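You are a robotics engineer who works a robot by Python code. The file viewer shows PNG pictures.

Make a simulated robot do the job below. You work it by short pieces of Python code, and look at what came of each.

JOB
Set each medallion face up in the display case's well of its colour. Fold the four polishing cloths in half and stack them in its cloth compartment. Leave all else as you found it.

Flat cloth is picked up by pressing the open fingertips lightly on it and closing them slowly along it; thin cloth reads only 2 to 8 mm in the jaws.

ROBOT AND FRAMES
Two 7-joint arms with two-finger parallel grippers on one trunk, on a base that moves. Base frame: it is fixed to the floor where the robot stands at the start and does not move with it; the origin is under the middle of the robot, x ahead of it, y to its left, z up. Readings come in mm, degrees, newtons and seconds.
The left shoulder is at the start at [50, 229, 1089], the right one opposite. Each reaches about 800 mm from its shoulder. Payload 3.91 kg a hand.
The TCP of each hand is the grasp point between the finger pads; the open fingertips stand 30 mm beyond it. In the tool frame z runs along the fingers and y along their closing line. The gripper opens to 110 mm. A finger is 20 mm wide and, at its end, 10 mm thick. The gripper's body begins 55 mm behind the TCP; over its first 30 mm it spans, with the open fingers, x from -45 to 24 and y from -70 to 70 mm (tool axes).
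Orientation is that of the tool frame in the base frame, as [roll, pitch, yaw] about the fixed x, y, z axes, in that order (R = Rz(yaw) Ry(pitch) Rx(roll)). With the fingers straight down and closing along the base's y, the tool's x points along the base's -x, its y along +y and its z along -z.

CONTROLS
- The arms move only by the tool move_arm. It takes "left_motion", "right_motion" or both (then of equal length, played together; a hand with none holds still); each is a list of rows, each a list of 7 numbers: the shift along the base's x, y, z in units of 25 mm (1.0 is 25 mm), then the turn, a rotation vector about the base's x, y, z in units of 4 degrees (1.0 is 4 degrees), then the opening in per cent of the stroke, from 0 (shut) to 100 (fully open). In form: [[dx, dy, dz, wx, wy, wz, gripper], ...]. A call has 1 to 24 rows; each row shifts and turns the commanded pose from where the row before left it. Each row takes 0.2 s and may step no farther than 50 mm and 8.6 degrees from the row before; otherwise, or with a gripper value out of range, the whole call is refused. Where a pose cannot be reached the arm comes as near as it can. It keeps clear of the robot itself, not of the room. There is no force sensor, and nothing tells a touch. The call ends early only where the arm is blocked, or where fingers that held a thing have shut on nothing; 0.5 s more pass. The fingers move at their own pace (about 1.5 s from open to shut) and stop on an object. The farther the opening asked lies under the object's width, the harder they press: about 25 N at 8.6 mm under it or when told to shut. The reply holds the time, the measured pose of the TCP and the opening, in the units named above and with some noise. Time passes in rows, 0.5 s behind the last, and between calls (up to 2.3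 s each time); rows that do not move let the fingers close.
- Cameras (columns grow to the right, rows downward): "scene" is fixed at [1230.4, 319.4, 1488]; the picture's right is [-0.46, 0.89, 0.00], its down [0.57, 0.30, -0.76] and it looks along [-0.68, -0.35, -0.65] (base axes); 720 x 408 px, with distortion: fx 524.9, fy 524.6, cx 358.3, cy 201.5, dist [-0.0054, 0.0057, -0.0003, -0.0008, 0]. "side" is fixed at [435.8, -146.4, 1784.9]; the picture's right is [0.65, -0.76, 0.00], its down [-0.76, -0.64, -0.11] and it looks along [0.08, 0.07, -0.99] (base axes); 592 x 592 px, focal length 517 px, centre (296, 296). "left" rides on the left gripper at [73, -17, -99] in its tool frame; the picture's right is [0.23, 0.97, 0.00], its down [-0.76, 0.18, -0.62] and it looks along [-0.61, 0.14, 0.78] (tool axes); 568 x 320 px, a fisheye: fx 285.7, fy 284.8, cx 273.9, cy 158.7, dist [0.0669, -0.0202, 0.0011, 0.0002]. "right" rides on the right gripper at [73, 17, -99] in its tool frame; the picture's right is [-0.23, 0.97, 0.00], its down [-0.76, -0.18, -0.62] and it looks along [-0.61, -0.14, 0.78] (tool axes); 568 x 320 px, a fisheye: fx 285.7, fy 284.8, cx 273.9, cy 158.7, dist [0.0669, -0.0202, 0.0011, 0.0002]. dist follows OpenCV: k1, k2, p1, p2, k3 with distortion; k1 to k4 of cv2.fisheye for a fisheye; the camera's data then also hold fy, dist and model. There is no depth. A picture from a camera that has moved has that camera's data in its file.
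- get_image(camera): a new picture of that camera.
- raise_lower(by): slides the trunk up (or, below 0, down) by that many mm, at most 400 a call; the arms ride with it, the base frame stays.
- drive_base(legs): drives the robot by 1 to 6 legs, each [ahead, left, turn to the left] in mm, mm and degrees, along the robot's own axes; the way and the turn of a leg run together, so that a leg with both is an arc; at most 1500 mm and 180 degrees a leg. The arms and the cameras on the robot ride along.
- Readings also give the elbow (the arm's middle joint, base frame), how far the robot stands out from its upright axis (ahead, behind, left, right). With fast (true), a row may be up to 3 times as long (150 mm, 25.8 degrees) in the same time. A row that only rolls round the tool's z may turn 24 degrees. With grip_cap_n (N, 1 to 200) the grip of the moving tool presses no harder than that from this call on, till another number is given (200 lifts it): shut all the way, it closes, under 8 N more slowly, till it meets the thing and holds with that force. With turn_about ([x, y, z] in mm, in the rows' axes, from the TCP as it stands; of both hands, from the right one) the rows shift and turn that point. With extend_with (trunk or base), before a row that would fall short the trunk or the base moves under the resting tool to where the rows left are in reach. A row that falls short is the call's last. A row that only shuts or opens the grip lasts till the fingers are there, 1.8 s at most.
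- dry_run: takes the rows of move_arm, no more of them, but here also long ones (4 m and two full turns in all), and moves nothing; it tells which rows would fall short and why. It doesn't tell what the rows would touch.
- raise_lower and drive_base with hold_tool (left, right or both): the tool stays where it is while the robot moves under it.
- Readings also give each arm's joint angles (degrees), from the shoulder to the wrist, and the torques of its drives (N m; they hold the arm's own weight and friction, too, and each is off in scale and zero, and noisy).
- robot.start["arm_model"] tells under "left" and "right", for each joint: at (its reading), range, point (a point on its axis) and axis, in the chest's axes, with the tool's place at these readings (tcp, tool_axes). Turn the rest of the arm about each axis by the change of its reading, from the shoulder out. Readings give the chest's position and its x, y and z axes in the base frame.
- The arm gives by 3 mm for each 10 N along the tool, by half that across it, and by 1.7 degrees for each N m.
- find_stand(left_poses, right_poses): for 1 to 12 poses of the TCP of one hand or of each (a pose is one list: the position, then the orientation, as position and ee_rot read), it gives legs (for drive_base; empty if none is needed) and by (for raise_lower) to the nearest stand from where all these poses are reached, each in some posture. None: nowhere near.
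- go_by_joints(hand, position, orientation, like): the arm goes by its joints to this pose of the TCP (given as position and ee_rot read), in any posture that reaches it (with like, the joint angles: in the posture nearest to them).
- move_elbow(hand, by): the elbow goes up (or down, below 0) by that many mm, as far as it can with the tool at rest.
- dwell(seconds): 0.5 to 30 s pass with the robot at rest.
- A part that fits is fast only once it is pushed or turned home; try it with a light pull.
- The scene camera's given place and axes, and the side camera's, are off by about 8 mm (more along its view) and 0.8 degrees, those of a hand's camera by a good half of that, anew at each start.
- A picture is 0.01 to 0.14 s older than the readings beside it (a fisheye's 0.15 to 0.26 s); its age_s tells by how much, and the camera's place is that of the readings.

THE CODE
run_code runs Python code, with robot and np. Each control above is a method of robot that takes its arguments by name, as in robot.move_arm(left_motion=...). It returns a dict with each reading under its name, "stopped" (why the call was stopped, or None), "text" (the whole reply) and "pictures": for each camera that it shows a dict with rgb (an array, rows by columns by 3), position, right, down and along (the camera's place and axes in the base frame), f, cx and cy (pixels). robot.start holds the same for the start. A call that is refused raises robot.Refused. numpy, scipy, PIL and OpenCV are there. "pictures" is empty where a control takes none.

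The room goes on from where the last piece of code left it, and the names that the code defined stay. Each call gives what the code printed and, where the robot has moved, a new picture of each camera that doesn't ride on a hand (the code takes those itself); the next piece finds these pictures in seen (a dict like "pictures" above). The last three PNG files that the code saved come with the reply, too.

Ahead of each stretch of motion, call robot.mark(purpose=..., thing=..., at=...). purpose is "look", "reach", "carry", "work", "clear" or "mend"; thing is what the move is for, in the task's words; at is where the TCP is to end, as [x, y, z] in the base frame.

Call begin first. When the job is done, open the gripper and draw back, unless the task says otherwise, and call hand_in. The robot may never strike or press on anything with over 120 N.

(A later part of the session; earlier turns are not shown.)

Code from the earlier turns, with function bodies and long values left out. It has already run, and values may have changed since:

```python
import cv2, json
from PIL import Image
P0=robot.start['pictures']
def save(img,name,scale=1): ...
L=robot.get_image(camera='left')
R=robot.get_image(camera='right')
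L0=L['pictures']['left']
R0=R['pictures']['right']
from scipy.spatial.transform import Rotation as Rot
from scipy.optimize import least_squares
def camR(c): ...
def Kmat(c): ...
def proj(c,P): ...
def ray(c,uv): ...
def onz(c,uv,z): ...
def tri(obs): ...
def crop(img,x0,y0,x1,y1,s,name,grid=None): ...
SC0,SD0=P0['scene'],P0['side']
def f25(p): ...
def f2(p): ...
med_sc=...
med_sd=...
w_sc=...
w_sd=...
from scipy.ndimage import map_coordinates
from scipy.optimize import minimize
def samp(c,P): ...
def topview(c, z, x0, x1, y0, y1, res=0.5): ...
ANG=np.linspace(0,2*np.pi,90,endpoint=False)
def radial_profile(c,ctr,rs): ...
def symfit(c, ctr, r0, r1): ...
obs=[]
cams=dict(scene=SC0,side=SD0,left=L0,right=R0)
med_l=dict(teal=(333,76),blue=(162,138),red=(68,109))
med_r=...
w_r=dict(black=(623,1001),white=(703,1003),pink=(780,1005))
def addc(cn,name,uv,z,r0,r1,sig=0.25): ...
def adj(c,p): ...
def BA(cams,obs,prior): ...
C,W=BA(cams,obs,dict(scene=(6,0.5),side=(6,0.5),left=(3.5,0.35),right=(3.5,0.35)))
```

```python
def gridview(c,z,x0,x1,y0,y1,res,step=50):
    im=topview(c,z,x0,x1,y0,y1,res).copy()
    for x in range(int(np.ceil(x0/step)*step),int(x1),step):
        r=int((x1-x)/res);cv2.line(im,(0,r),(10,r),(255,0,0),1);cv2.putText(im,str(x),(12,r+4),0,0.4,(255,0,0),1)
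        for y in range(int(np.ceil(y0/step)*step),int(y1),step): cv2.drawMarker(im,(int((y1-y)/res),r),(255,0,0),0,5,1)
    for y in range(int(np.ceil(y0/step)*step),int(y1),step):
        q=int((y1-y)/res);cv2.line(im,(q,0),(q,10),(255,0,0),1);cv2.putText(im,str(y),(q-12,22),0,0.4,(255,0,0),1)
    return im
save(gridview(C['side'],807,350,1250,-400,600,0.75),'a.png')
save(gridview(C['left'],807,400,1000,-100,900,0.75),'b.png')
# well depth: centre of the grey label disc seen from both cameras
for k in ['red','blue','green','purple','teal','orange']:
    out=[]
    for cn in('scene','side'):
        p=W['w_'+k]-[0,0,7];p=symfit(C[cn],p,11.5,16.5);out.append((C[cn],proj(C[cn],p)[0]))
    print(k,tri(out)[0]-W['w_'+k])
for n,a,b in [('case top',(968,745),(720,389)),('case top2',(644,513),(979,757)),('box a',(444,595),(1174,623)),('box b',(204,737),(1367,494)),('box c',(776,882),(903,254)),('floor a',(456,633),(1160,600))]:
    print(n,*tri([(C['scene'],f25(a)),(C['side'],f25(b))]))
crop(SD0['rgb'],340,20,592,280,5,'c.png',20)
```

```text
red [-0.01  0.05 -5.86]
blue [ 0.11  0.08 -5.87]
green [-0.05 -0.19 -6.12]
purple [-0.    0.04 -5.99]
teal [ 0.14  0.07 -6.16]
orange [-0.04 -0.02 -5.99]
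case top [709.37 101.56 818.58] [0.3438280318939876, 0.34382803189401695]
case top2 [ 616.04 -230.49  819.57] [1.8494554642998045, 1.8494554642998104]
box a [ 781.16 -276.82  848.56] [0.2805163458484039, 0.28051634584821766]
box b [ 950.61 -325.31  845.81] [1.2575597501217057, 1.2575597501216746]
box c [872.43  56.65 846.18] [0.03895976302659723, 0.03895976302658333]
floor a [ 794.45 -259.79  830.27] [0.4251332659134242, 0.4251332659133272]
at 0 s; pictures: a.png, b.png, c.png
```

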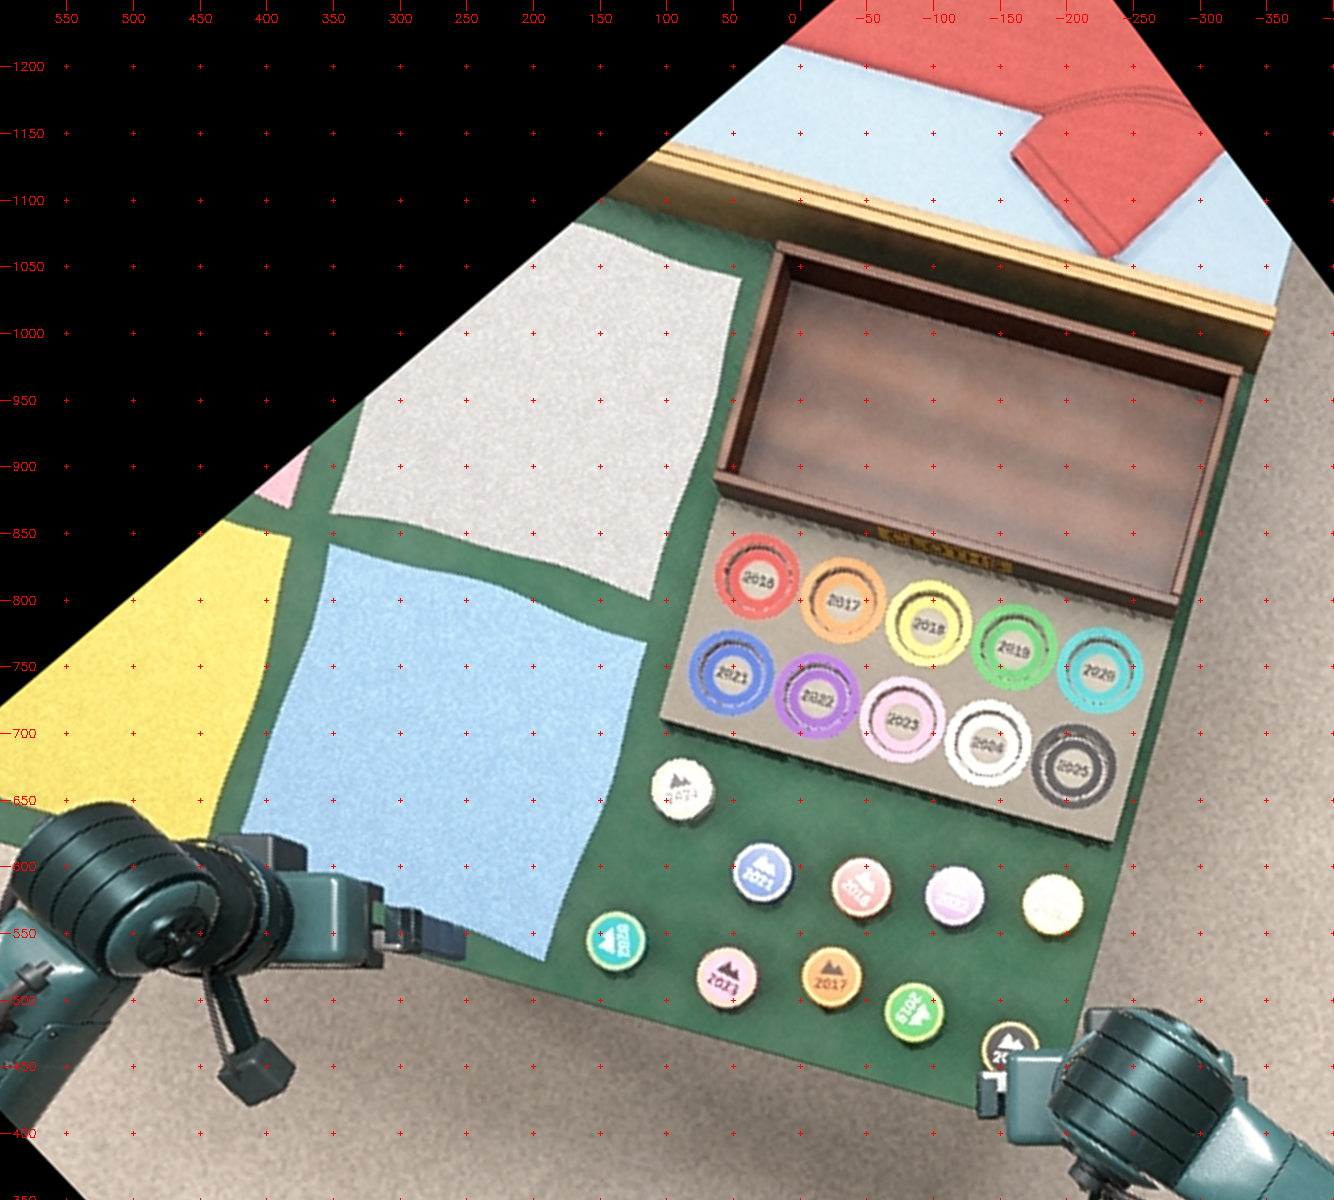

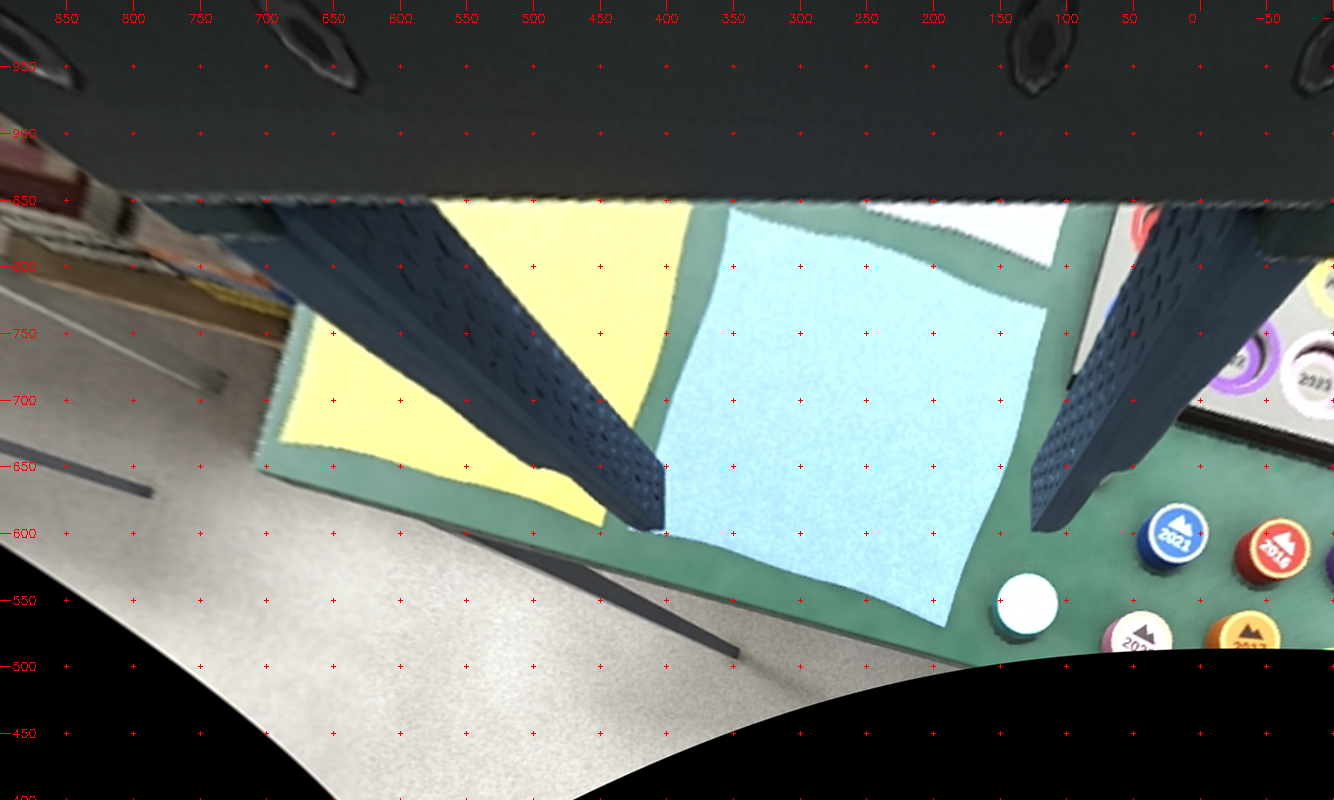

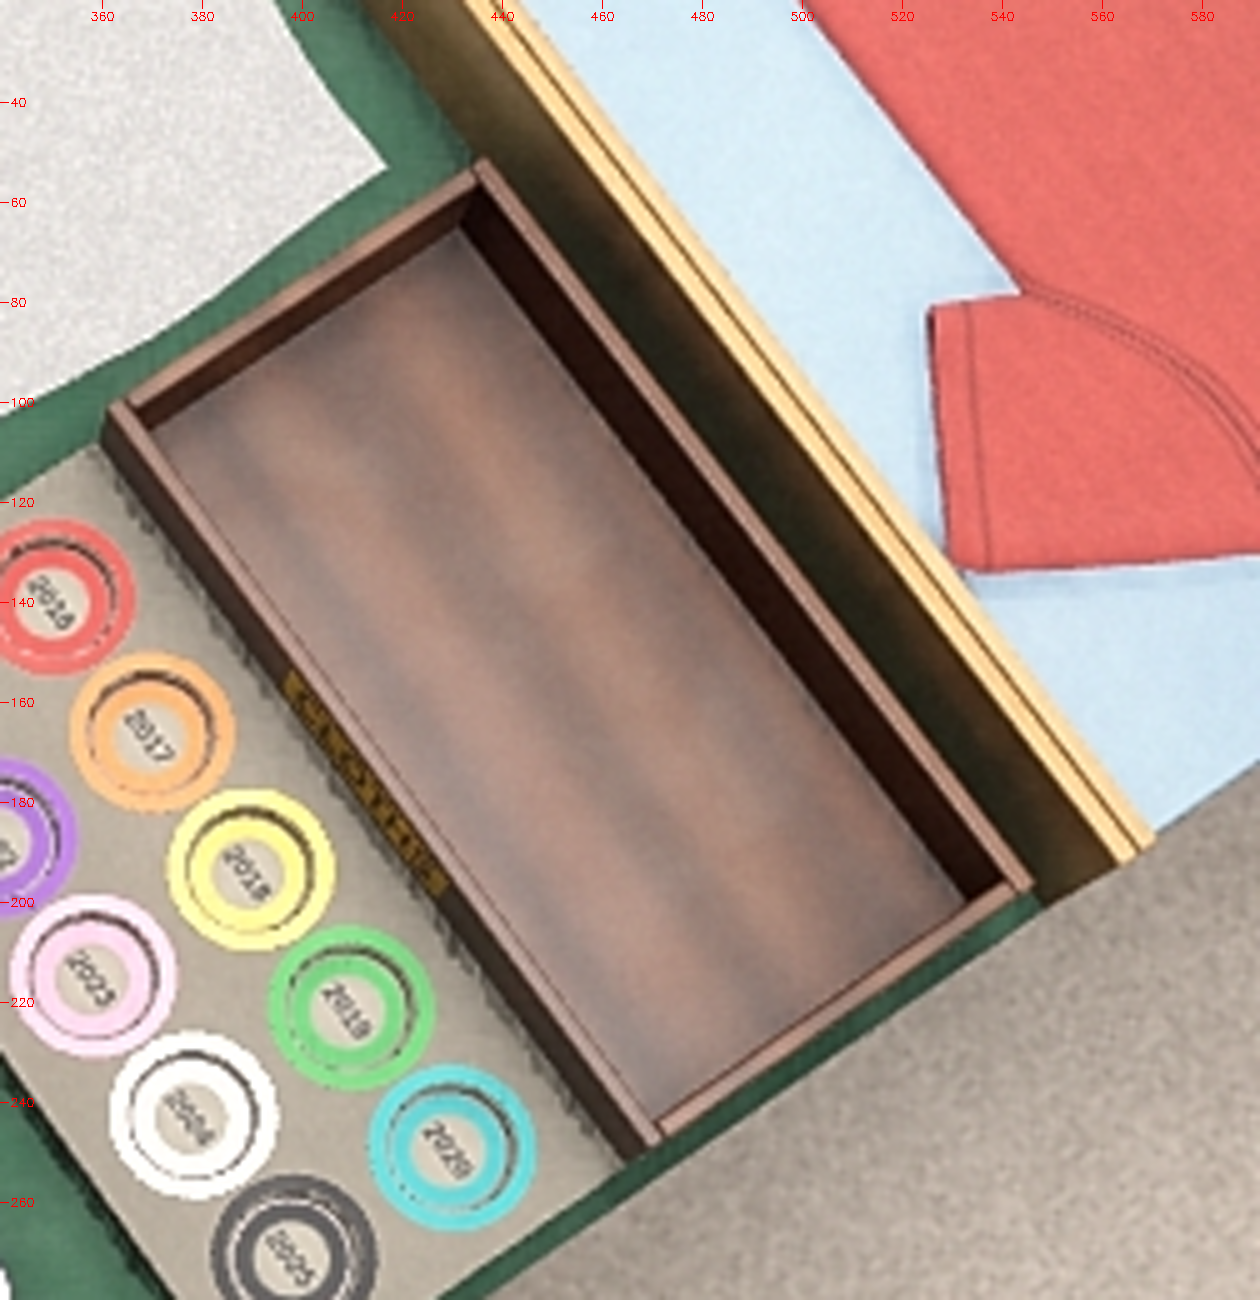

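```python
d=W['w_red']-W['w_teal']+W['w_blue']-W['w_black']; TH=np.degrees(np.arctan2(d[1],d[0]))-90
RT=Rot.from_euler('z',TH,degrees=True).as_matrix()
def toT(p): return np.array(p,float)@RT
def frT(p): return np.array(p,float)@RT.T
print(TH)
for n in W: print(n,toT(W[n]))
for n,a,b in [('rail1',(124,742),(1416,479)),('rail2',(151,730),(1429,468)),('box a',(444,595),(1174,623)),('box b',(204,737),(1367,494)),('box c',(776,882),(903,254))]:
    p,e=tri([(C['scene'],f25(a)),(C['side'],f25(b))]);print(n,toT(p),e)
for n,a,b in [('knee R',(1050,362),(385,1245)),('ankle L',(1215,605),(350,885)),('chest bar',(1152,130),(248,1060))]:
    print(n,*tri([(C['scene'],f25(a)),(C['side'],f25(b))]))
print('table corner',toT(onz(C['scene'],(329.5,162.5),807)),toT(onz(C['left'],f2((1012,377)),807)))
print('box floor corners',toT(onz(C['side'],[(369.5,105.5),(431,65.5),(533,200)],812)))
im=cv2.resize(SC0['rgb'][0:270,360:620],None,fx=5,fy=5,interpolation=cv2.INTER_CUBIC)
for z in range(300,1101,100):
    for x in (0,100,150):
        u=(proj(C['scene'],[x,0,z])[0]-[360,0]+.5)*5
        cv2.drawMarker(im,(int(u[0]),int(u[1])),(255,0,0) if x==0 else (255,255,0),0,8,1);cv2.putText(im,f'{x},{z}',(int(u[0])+4,int(u[1])),0,0.4,(255,255,0),1)
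save(im,'a.png')
im=cv2.resize(SD0['rgb'][300:592,0:300],None,fx=4,fy=4,interpolation=cv2.INTER_CUBIC)
for z,col in ((800,(255,0,0)),(1000,(255,255,0)),(500,(0,0,255))):
    for x in (50,100,150,200):
      for y in (-100,0,100):
        u=(proj(C['side'],[x,y,z])[0]-[0,300]+.5)*4
        cv2.drawMarker(im,(int(u[0]),int(u[1])),col,0,8,1);cv2.putText(im,f'{x},{y}',(int(u[0])+4,int(u[1])),0,0.4,col,1)
save(im,'b.png')
```

```text
-15.316686531229621
m_black [487.32 -29.92 820.53]
m_blue [565.81 181.97 820.53]
m_green [495.66  46.35 820.53]
m_orange [504.93 111.97 820.53]
m_pink [483.92 186.87 820.53]
m_purple [586.59  40.1  820.53]
m_red [574.54 108.39 820.53]
m_teal [488.24 272.9  820.53]
m_white [609.65 255.83 820.53]
m_yellow [599.73 -31.64 820.53]
t_b1 [460.81 325.88 807.26]
t_b2 [710.25 314.99 807.26]
t_b3 [720.25 562.69 807.26]
t_b4 [468.63 572.93 807.26]
t_g1 [742.52 320.7  807.26]
t_y1 [465.16 593.34 807.26]
w_black [701.75 -19.38 821.94]
w_blue [701.72 242.62 821.94]
w_green [775.26  46.21 821.94]
w_orange [775.32 177.13 821.94]
w_pink [701.84 111.84 821.94]
w_purple [701.81 177.16 821.94]
w_red [775.25 242.63 821.94]
w_teal [775.22 -19.58 821.94]
w_white [701.89  45.89 821.94]
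w_yellow [775.33 111.52 821.94]
rail1 [1037.08  -76.19  858.75] [3.825902172515112, 3.825902172515089]
rail2 [1030.23  -68.9   872.71] [6.856846099198113, 6.856846099198127]
box a [826.54 -60.64 848.56] [0.2805163458484039, 0.28051634584821766]
box b [1002.77  -62.65  845.81] [1.2575597501217057, 1.2575597501216746]
box c [826.47 285.1  846.18] [0.03895976302659723, 0.03895976302658333]
knee R [  -5.79 -123.8   629.36] [0.4560856639007267, 0.4560856639007082]
ankle L [174.63 143.3  502.76] [8.822082513586034, 8.822082513586034]
chest bar [ 160.57    5.46 1007.75] [7.192309589306488, 7.192309589306599]
table corner [[442.31 -68.98 807.  ]] [[441.09 859.22 807.  ]]
box floor corners [[848.88 280.02 812.  ]
 [997.49 278.82 812.  ]
 [998.94 -53.93 812.  ]]
at 0 s; pictures: a.png, b.png
```

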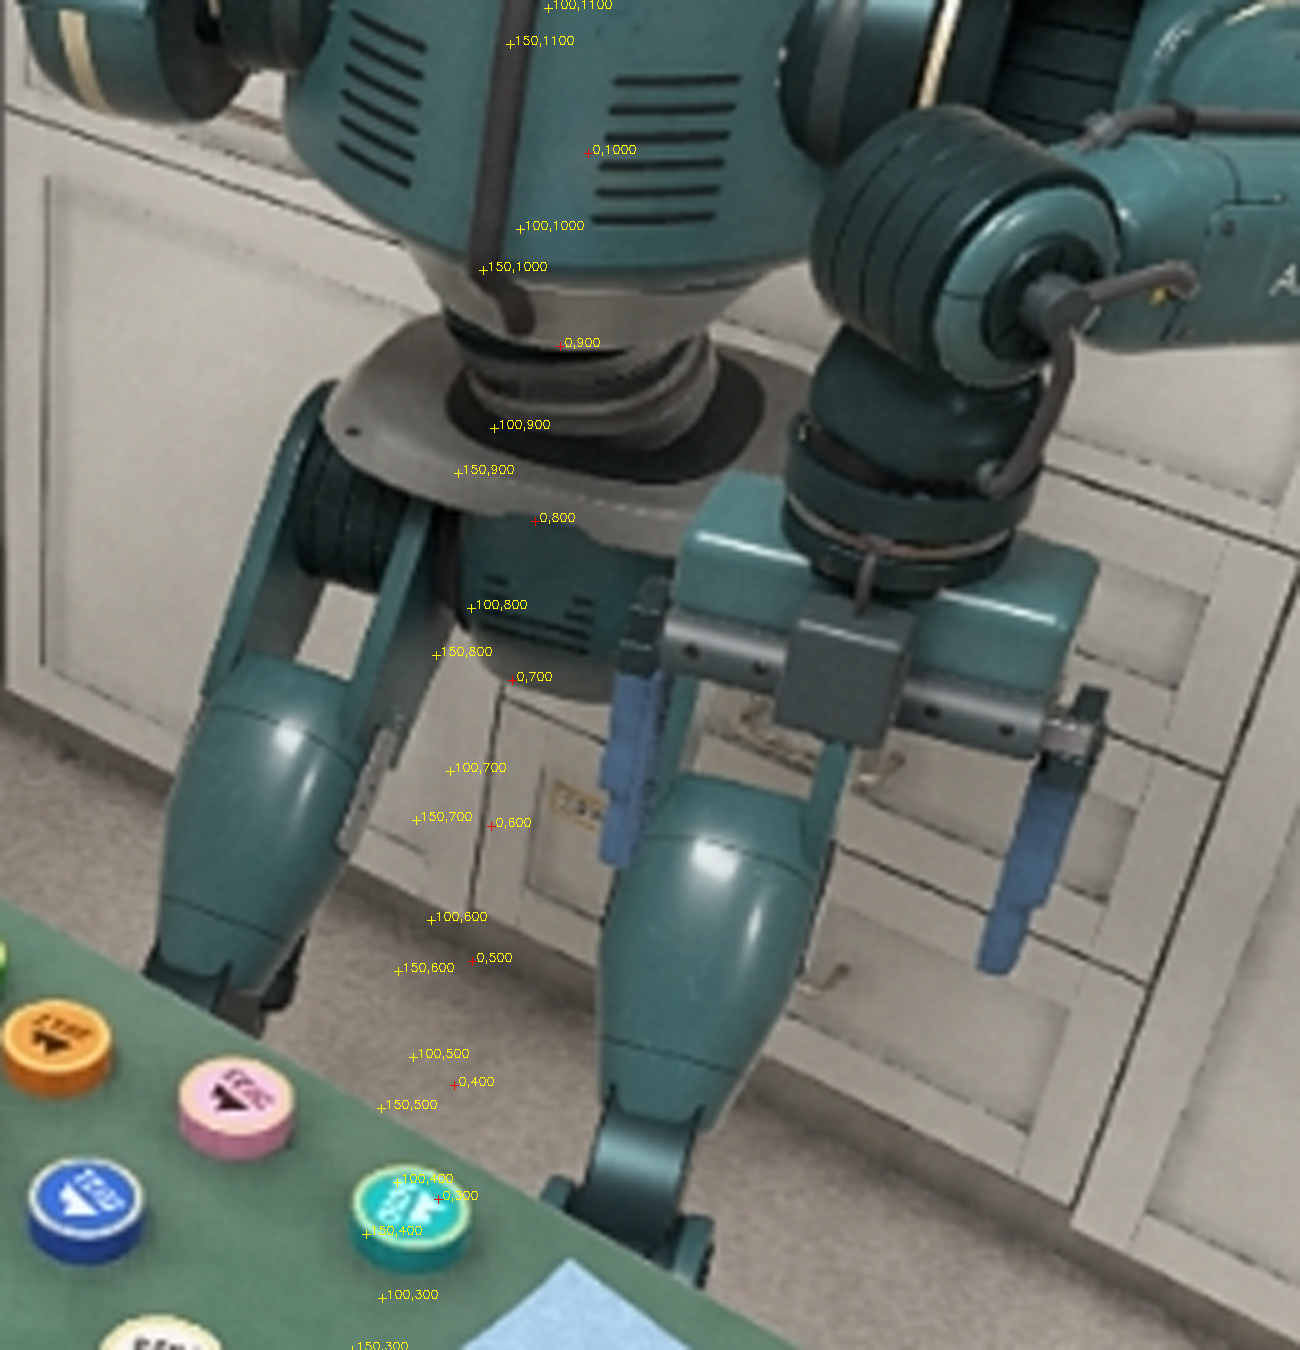

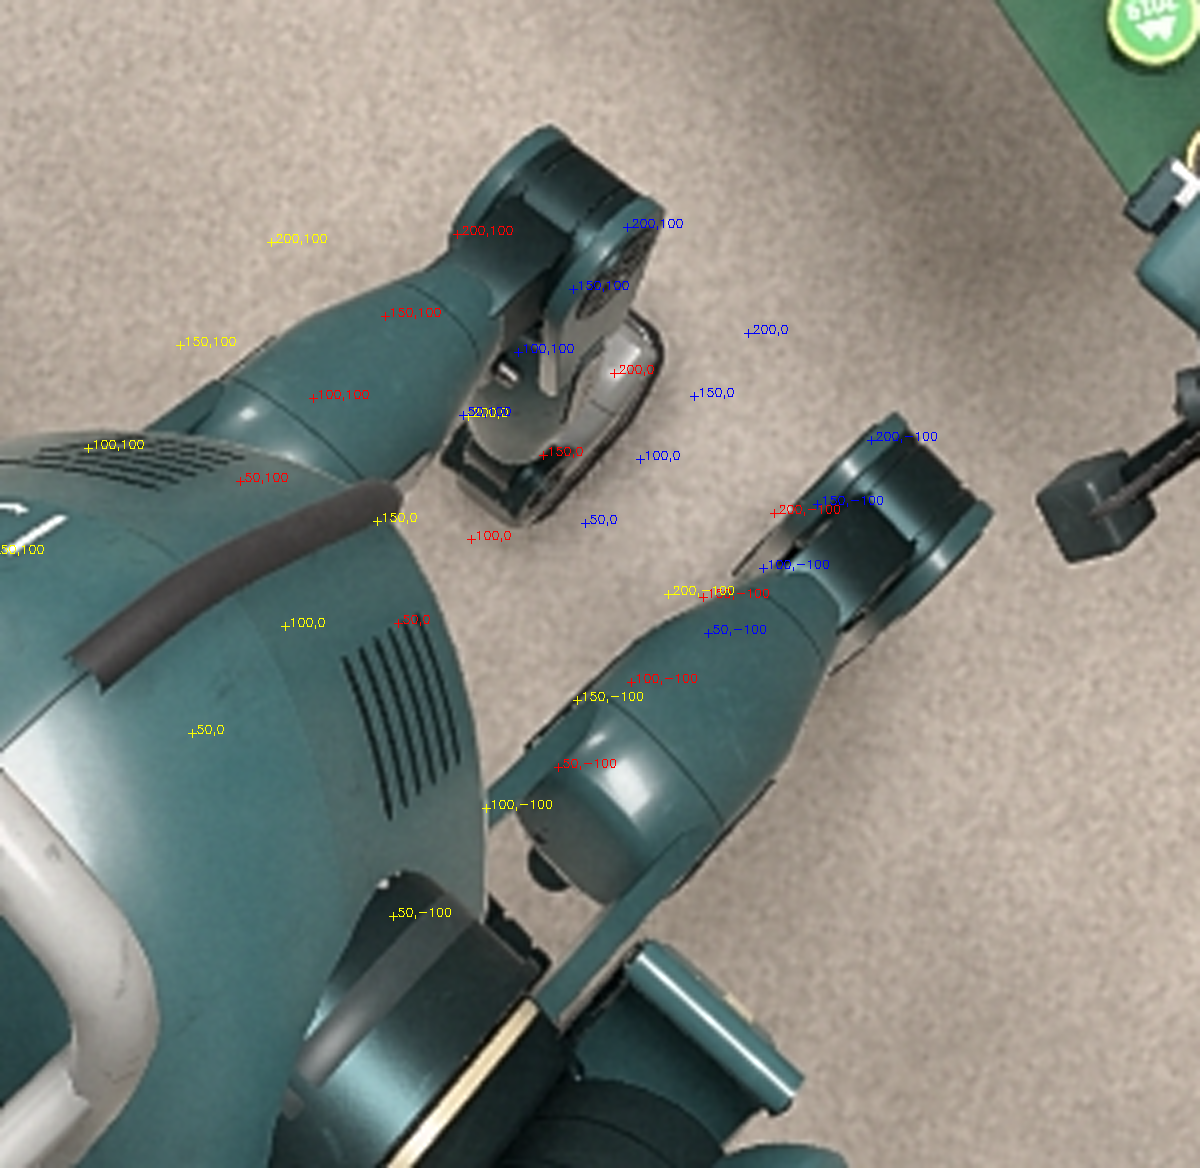

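```python
print('leg foot L cam',toT(onz(C['left'],f2((742,98)),0)),' R cam',toT(onz(C['right'],f2((968,27)),0)))
print('other feet',toT(onz(C['left'],[f2((1067,371)),f2((990,424))],0)))
def Rdown(yaw,tilt=0):
    # yaw: turn about z from the 'straight down, closing along v' pose; tilt: fingers lean towards +u
    return Rot.from_euler('z',TH,degrees=True)*Rot.from_euler('y',-tilt,degrees=True)*Rot.from_euler('z',yaw,degrees=True)*Rot.from_euler('xyz',[180,0,180],degrees=True)
def pose(pT,R): return list(frT(pT))+list(R.as_euler('xyz',degrees=True))
print(Rdown(0,20).as_matrix())
Rp=[pose(toT(W[n])+[0,0,25],Rdown(0)) for n in['m_black','m_yellow','m_orange','w_orange','w_green','w_black']]
Lp=[pose(toT(W[n])+[0,0,25],Rdown(0)) for n in['m_pink','m_teal','w_red','w_teal','w_white']]
r=robot.find_stand(left_poses=Lp,right_poses=Rp);print(r['text'])
crop(L0['rgb'],330,20,568,320,4,'a.png',20);crop(R0['rgb'],230,0,568,260,4,'b.png',20)
```

```text
leg foot L cam [[463.73 828.72   0.  ]]  R cam [[463.17 830.98   0.  ]]
other feet [[ 466.15 2520.36    0.  ]
 [ 808.04 2420.95    0.  ]]
[[-0.91  0.26  0.33]
 [ 0.25  0.96 -0.09]
 [-0.34  0.   -0.94]]
legs: None
by: None
at 0 s; pictures: scene, side, a.png, b.png
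```

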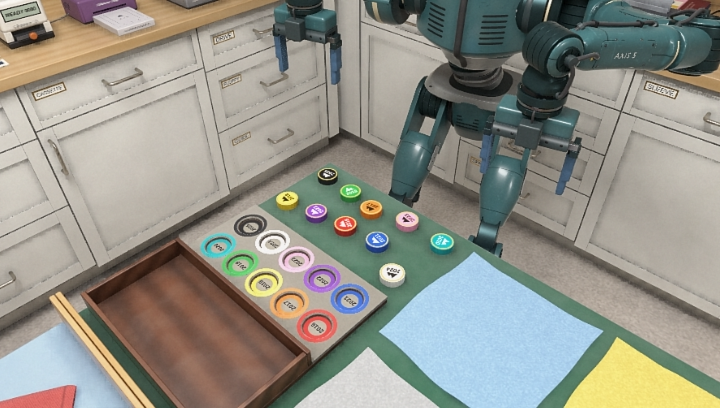

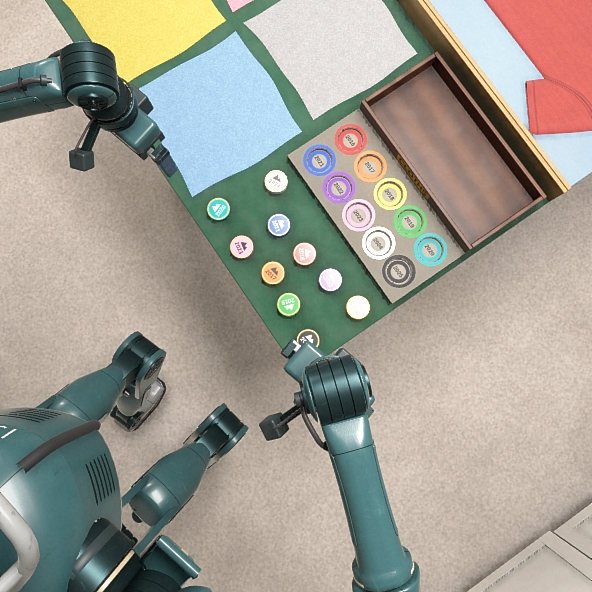

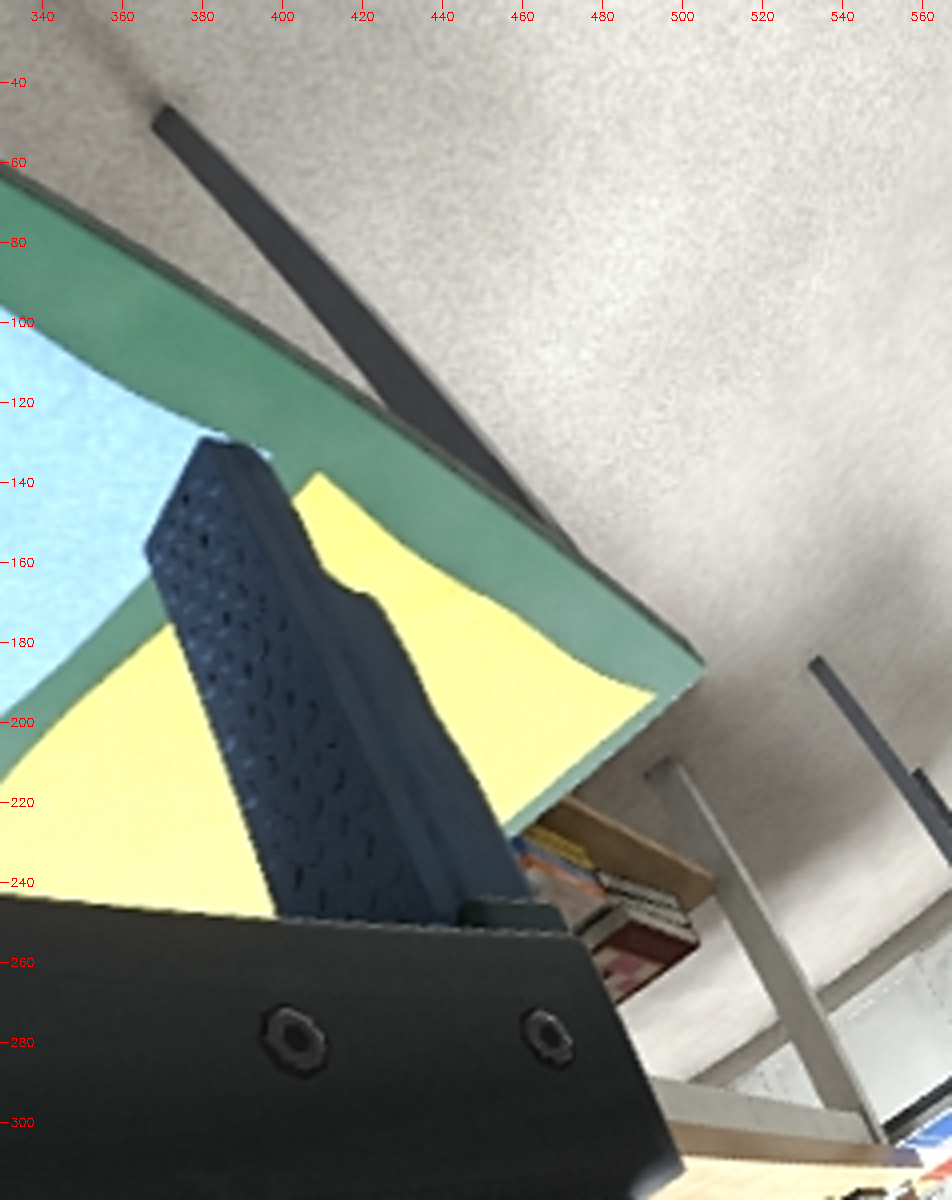

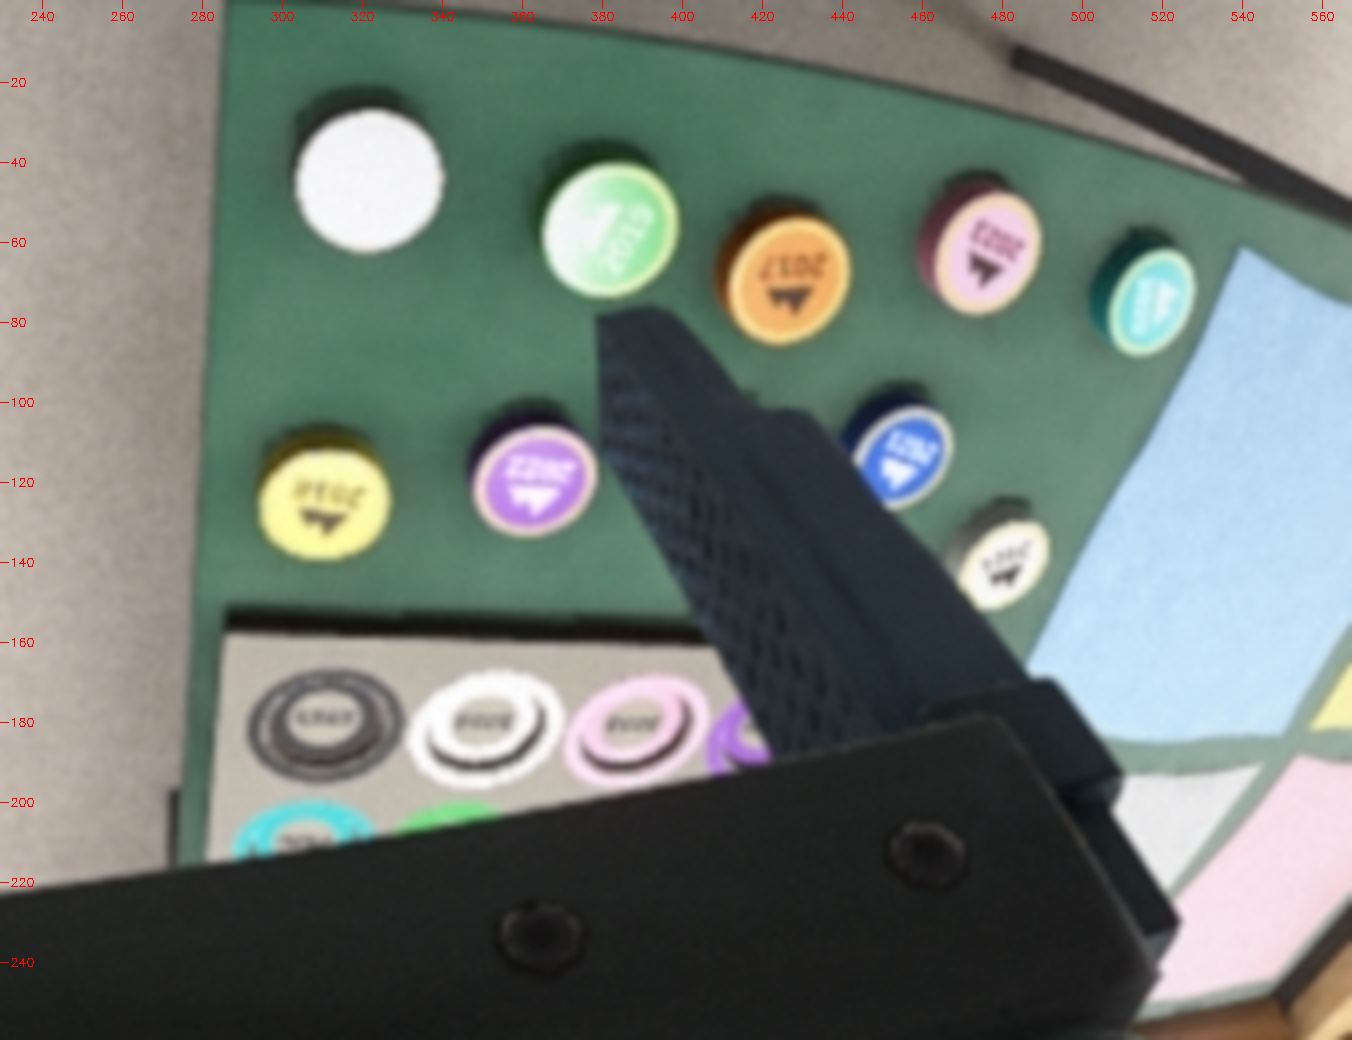

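```python
AM=robot.start['arm_model']
def fk(side,q,full=False):
    m=AM[side];R=np.eye(3);t=np.zeros(3);pts=[];axs=[]
    for i in range(7):
        a=np.array(m['axis'][i]);a=a/np.linalg.norm(a);p=np.array(m['point'][i])
        pts.append(R@p+t);axs.append(R@a)
        Ri=Rot.from_rotvec(a*np.radians(q[i]-m['at'][i])).as_matrix()
        t=R@(p-Ri@p)+t;R=R@Ri
    P=R@np.array(m['tcp'])+t;Rt=R@np.array(m['tool_axes']).T
    return (P,Rt,np.array(pts),np.array(axs)) if full else (P,Rt)
def ik(side,P,R,q0,it=80,margin=2):
    q=np.array(q0,float);rg=np.array(AM[side]['range'],float)+[margin,-margin]
    for k in range(it):
        p,Rt,pts,axs=fk(side,q,True)
        e=np.r_[P-p,Rot.from_matrix(R@Rt.T).as_rotvec()*200]
        if np.linalg.norm(e)<0.3:break
        J=np.vstack([np.cross(axs,p-pts).T,axs.T*200])
        act=np.ones(7,bool)
        for _ in range(3):
            Ja=J*act;dq=np.degrees(Ja.T@np.linalg.solve(Ja@Ja.T+100*np.eye(6),e))
            bad=((q<=rg[:,0])&(dq<0))|((q>=rg[:,1])&(dq>0))
            if not bad.any():break
            act&=~bad
        dq*=min(1,12/max(np.abs(dq).max(),1e-9));q=np.clip(q+dq,rg[:,0],rg[:,1])
    return q,np.linalg.norm(e)
def RdT(yaw,tilt=0): return (Rot.from_euler('y',-tilt,degrees=True)*Rot.from_euler('z',yaw,degrees=True)*Rot.from_euler('xyz',[180,0,180],degrees=True)).as_matrix()
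def test(side,pT,RTm,stand,q0=None,hd=0):
    Rh=Rot.from_euler('z',hd,degrees=True).as_matrix()
    q,e=ik(side,Rh.T@(np.array(pT)-stand),Rh.T@RTm,AM[side]['at'] if q0 is None else q0)
    return q,e
pts=np.array(AM['left']['point']);print(np.linalg.norm(pts[3]-pts[1]),np.linalg.norm(pts[5]-pts[3]))
st=np.array([190,111,1089])
for side,ns in (('right',['m_black','m_yellow','m_orange','m_green','m_purple','w_orange','w_green','w_black','w_teal','w_purple']),('left',['m_pink','m_teal','m_red','m_white','w_red','w_teal','w_white'])):
    for n in ns:
        q,e=test(side,toT(W[n])+[0,0,25],RdT(0),st);print(side,n,q.round(),round(e,1))
```

```text
310.67811316537893 300.626645525642
right m_black [  99.   44. -112.  136.  -97.   74.  -88.] 0.0
right m_yellow [  98.   39. -110.  112.  -90.   74. -108.] 0.0
right m_orange [  99.   13. -109.  117.  -89.   71.  -78.] 0.2
right m_green [ 100.   26. -110.  127.  -93.   72.  -80.] 0.1
right m_purple [  98.   27. -109.  110.  -88.   73.  -99.] 0.0
right w_orange [  84.  -21.  -90.   16.  -93.   85. -143.] 2.7
right w_green [  91.    9. -105.   54.  -80.   79. -136.] 0.0
right w_black [  95.   28. -107.   86.  -84.   76. -124.] 0.0
right w_teal [  92.   19. -105.   61.  -81.   78. -139.] 0.0
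right w_purple [  92.   -5. -105.   59.  -80.   78. -118.] 0.1
left m_pink [  91.   31. -102.  130.   83.  -80.  100.] 0.0
left m_teal [  90.   51. -103.  137.   81.  -81.   87.] 0.1
left m_red [  91.   15. -100.  103.   88.  -80.   88.] 0.0
left m_white [  91.   40. -101.  110.   87.  -80.   70.] 0.1
left w_red [ 88.  19. -98.  61.  93. -82.  41.] 0.0
left w_teal [ 85. -21. -95.  24.  91. -79.  46.] 31.5
left w_white [ 88.  -4. -99.  59.  93. -82.  63.] 0.0
at 0 s; pictures: none, as the robot has not moved
```

```python
st=np.array([210,120,1089])
for side,ns in (('right',['black','yellow','green','purple','teal']),('left',['orange','red','pink','blue','white'])):
    for k in ns:
      for n in('m_'+k,'w_'+k):
        q,e=test(side,toT(W[n])+[0,0,25],RdT(0),st);print(side,n,q.round(),round(e,1))
def toolpose(r,side):
    return np.array(r[side+'_position']),Rot.from_euler('xyz',r[side+'_ee_rot'],degrees=True).as_matrix()
def cam_in_tool(c,r,side):
    p,R=toolpose(r,side);d=dict(c);d['position']=R.T@(c['position']-p)
    for k in('right','down','along'):d[k]=R.T@c[k]
    return d
ims=[]
for side,c,r in(('left',L0,L),('right',R0,R)):
    ct=cam_in_tool(c,robot.start,side);print(ct['position'],camR(ct))
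    s=4;im=cv2.resize(c['rgb'][60:200,110:430],None,fx=s,fy=s,interpolation=cv2.INTER_CUBIC)
    im=(255*(im/255.)**0.6).astype(np.uint8)
    for sy in(-1,1):
        for x in(-10,10):
            for y in(55,65):
                u=(proj(ct,[x,sy*y,30])[0]-[110,60]+.5)*s;cv2.drawMarker(im,(int(u[0]),int(u[1])),(255,0,0),0,8,1)
    ims.append(im)
save(np.vstack(ims),'a.png')
print(L.keys())
```

```text
right m_black [  99.   46. -113.  140.  -98.   74.  -86.] 0.1
right w_black [  96.   32. -108.   92.  -85.   75. -122.] 0.0
right m_yellow [  98.   42. -110.  117.  -91.   74. -106.] 0.0
right w_yellow [  91.    2. -105.   53.  -80.   79. -130.] 0.0
right m_green [ 100.   28. -111.  132.  -95.   72.  -77.] 0.3
right w_green [  92.   13. -105.   63.  -81.   78. -131.] 0.0
right m_purple [  99.   29. -110.  115.  -90.   73.  -96.] 0.0
right w_purple [  94.   -1. -106.   68.  -80.   77. -113.] 0.0
right m_teal [  99.  -16. -106.   93.  -82.   71.  -74.] 0.0
right w_teal [  93.   23. -106.   69.  -82.   77. -135.] 0.0
left m_orange [  91.   13. -101.  119.   85.  -80.  106.] 0.0
left w_orange [ 89.  11. -98.  61.  93. -82.  50.] 0.0
left m_red [  91.   14. -101.  106.   88.  -80.   92.] 0.0
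left w_red [ 89.  21. -98.  68.  92. -82.  46.] 0.3
left m_pink [  91.   28. -103.  133.   82.  -80.  105.] 0.0
left w_pink [ 89.   9. -99.  76.  92. -81.  67.] 0.0
left m_blue [  91.   28. -101.  117.   86.  -80.   89.] 0.0
left w_blue [  90.   31. -100.   91.   90.  -81.   60.] 0.3
left m_white [  91.   40. -101.  114.   86.  -80.   74.] 0.0
left w_white [ 89.  -3. -99.  64.  93. -82.  67.] 0.0
[ 72.97 -17.25 -98.91] [[ 0.23  0.97 -0.  ]
 [-0.76  0.18 -0.62]
 [-0.61  0.14  0.78]]
[ 73.    17.05 -99.24] [[-0.23  0.97 -0.  ]
 [-0.76 -0.18 -0.62]
 [-0.61 -0.14  0.78]]
dict_keys(['stopped', 'text', 'taken', 'pictures'])
at 0 s; pictures: a.png
```

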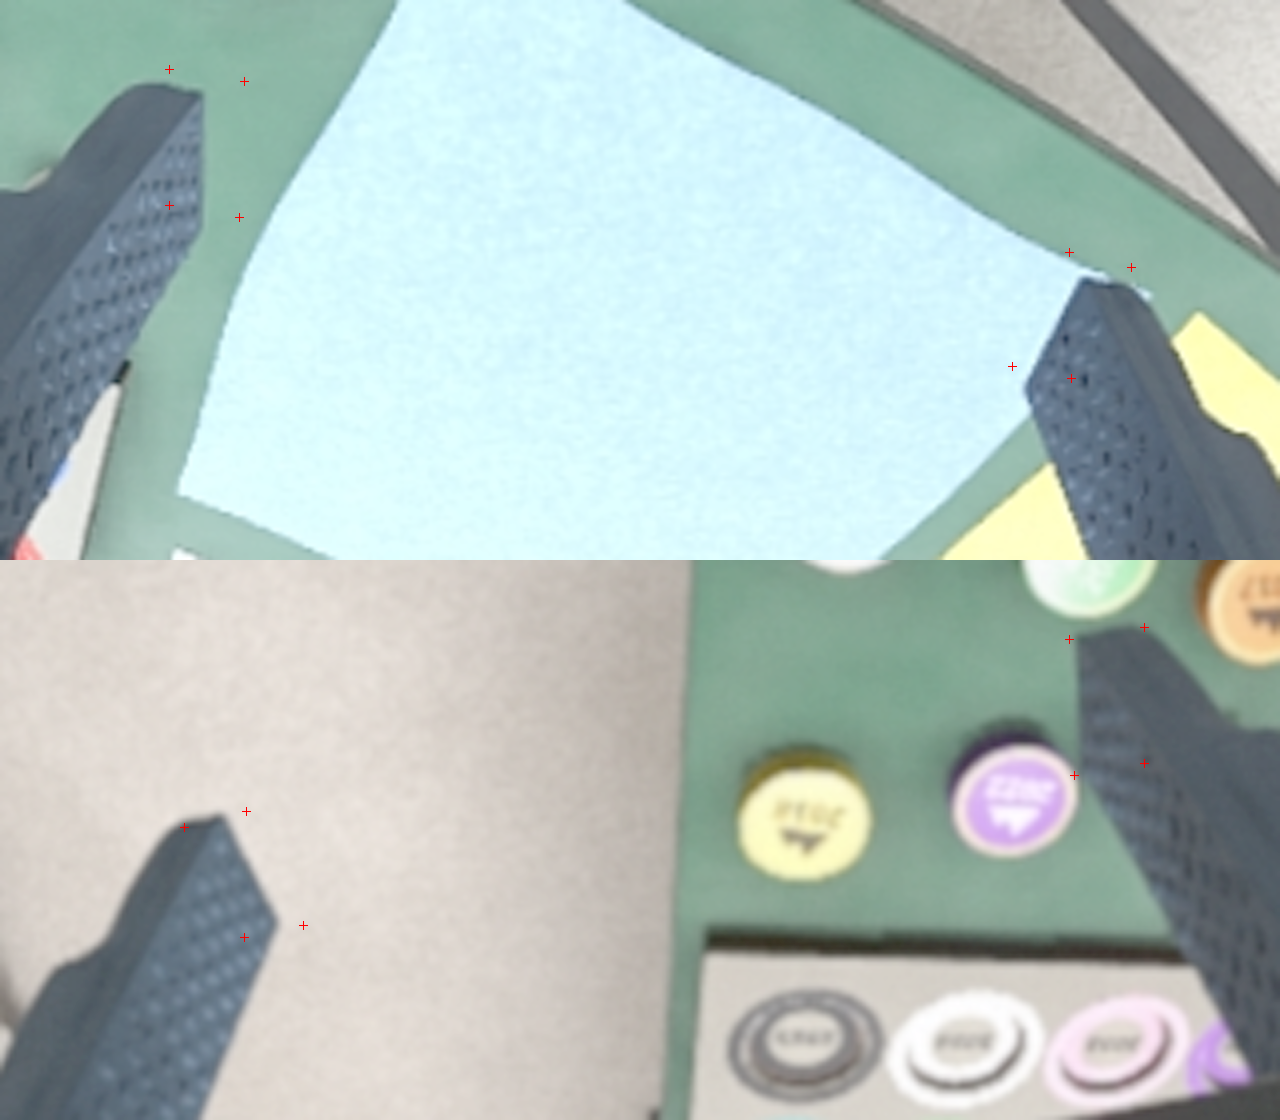

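```python
def arc_leg(d,turn):
    a=np.radians(turn)/2;s=np.sinc(a/np.pi)
    c,sn=np.cos(-a),np.sin(-a);return [float((c*d[0]-sn*d[1])/s),float((sn*d[0]+c*d[1])/s),float(turn)]
tgt=frT([210,120,0])
robot.mark(purpose='reach',thing='medallions',at=list(map(float,frT([641,-89,1050]))))
r=robot.drive_base(legs=[arc_leg(tgt[:2],TH)]);print(r['text'])
print(toT(list(r['robot x, y, heading'][:2])+[0]),toT(r['chest position']))
last=r
L1=robot.get_image(camera='left')['pictures']['left'];R1=robot.get_image(camera='right')['pictures']['right']
r1=r
save(np.vstack([L1['rgb'],R1['rgb']]),'hands.png',2)
```

```text
t: 6.2
left_position: [783.0, 169.0, 1008.8]
left_ee_rot: [179.8, -0.2, 166.3]
left_grip_width: 109.9
left_joint angles: [104.9, 42.1, -92.8, 81.8, 99.9, -99.0, 40.7]
left_joint torques: [13.03, -1.14, 6.03, -1.2, 0.16, -0.01, -0.01]
left_elbow: [595.0, 397.0, 1150.2]
right_position: [582.2, -250.1, 1049.4]
right_ee_rot: [179.8, 0.0, 165.9]
right_grip_width: 109.9
right_joint angles: [117.6, 47.6, -97.8, 103.2, -68.9, 97.9, -124.1]
right_joint torques: [10.07, -2.68, 5.77, -1.87, 0.14, -0.12, 0.04]
right_elbow: [349.0, -433.8, 1190.0]
trunk travel left (down, up): [-309.0, 194.0]
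robot x, y, heading: [213.9, 53.3, -14.2]
stands out: [570.0, 300.0, 480.0, 510.0]
chest position: [215.0, 57.7, 1088.7]
chest axes: [[0.9698, -0.2438, 0.0], [0.2438, 0.9698, 0.0], [0.0, 0.0, 1.0]]
stopped in leg 1: the robot was blocked (the scanner: something stands in the base's way); the commanded pose is now the measured one
[192.22 107.91   0.  ] [ 192.12  112.44 1088.7 ]
at 6 s; pictures: scene, side, hands.png
```

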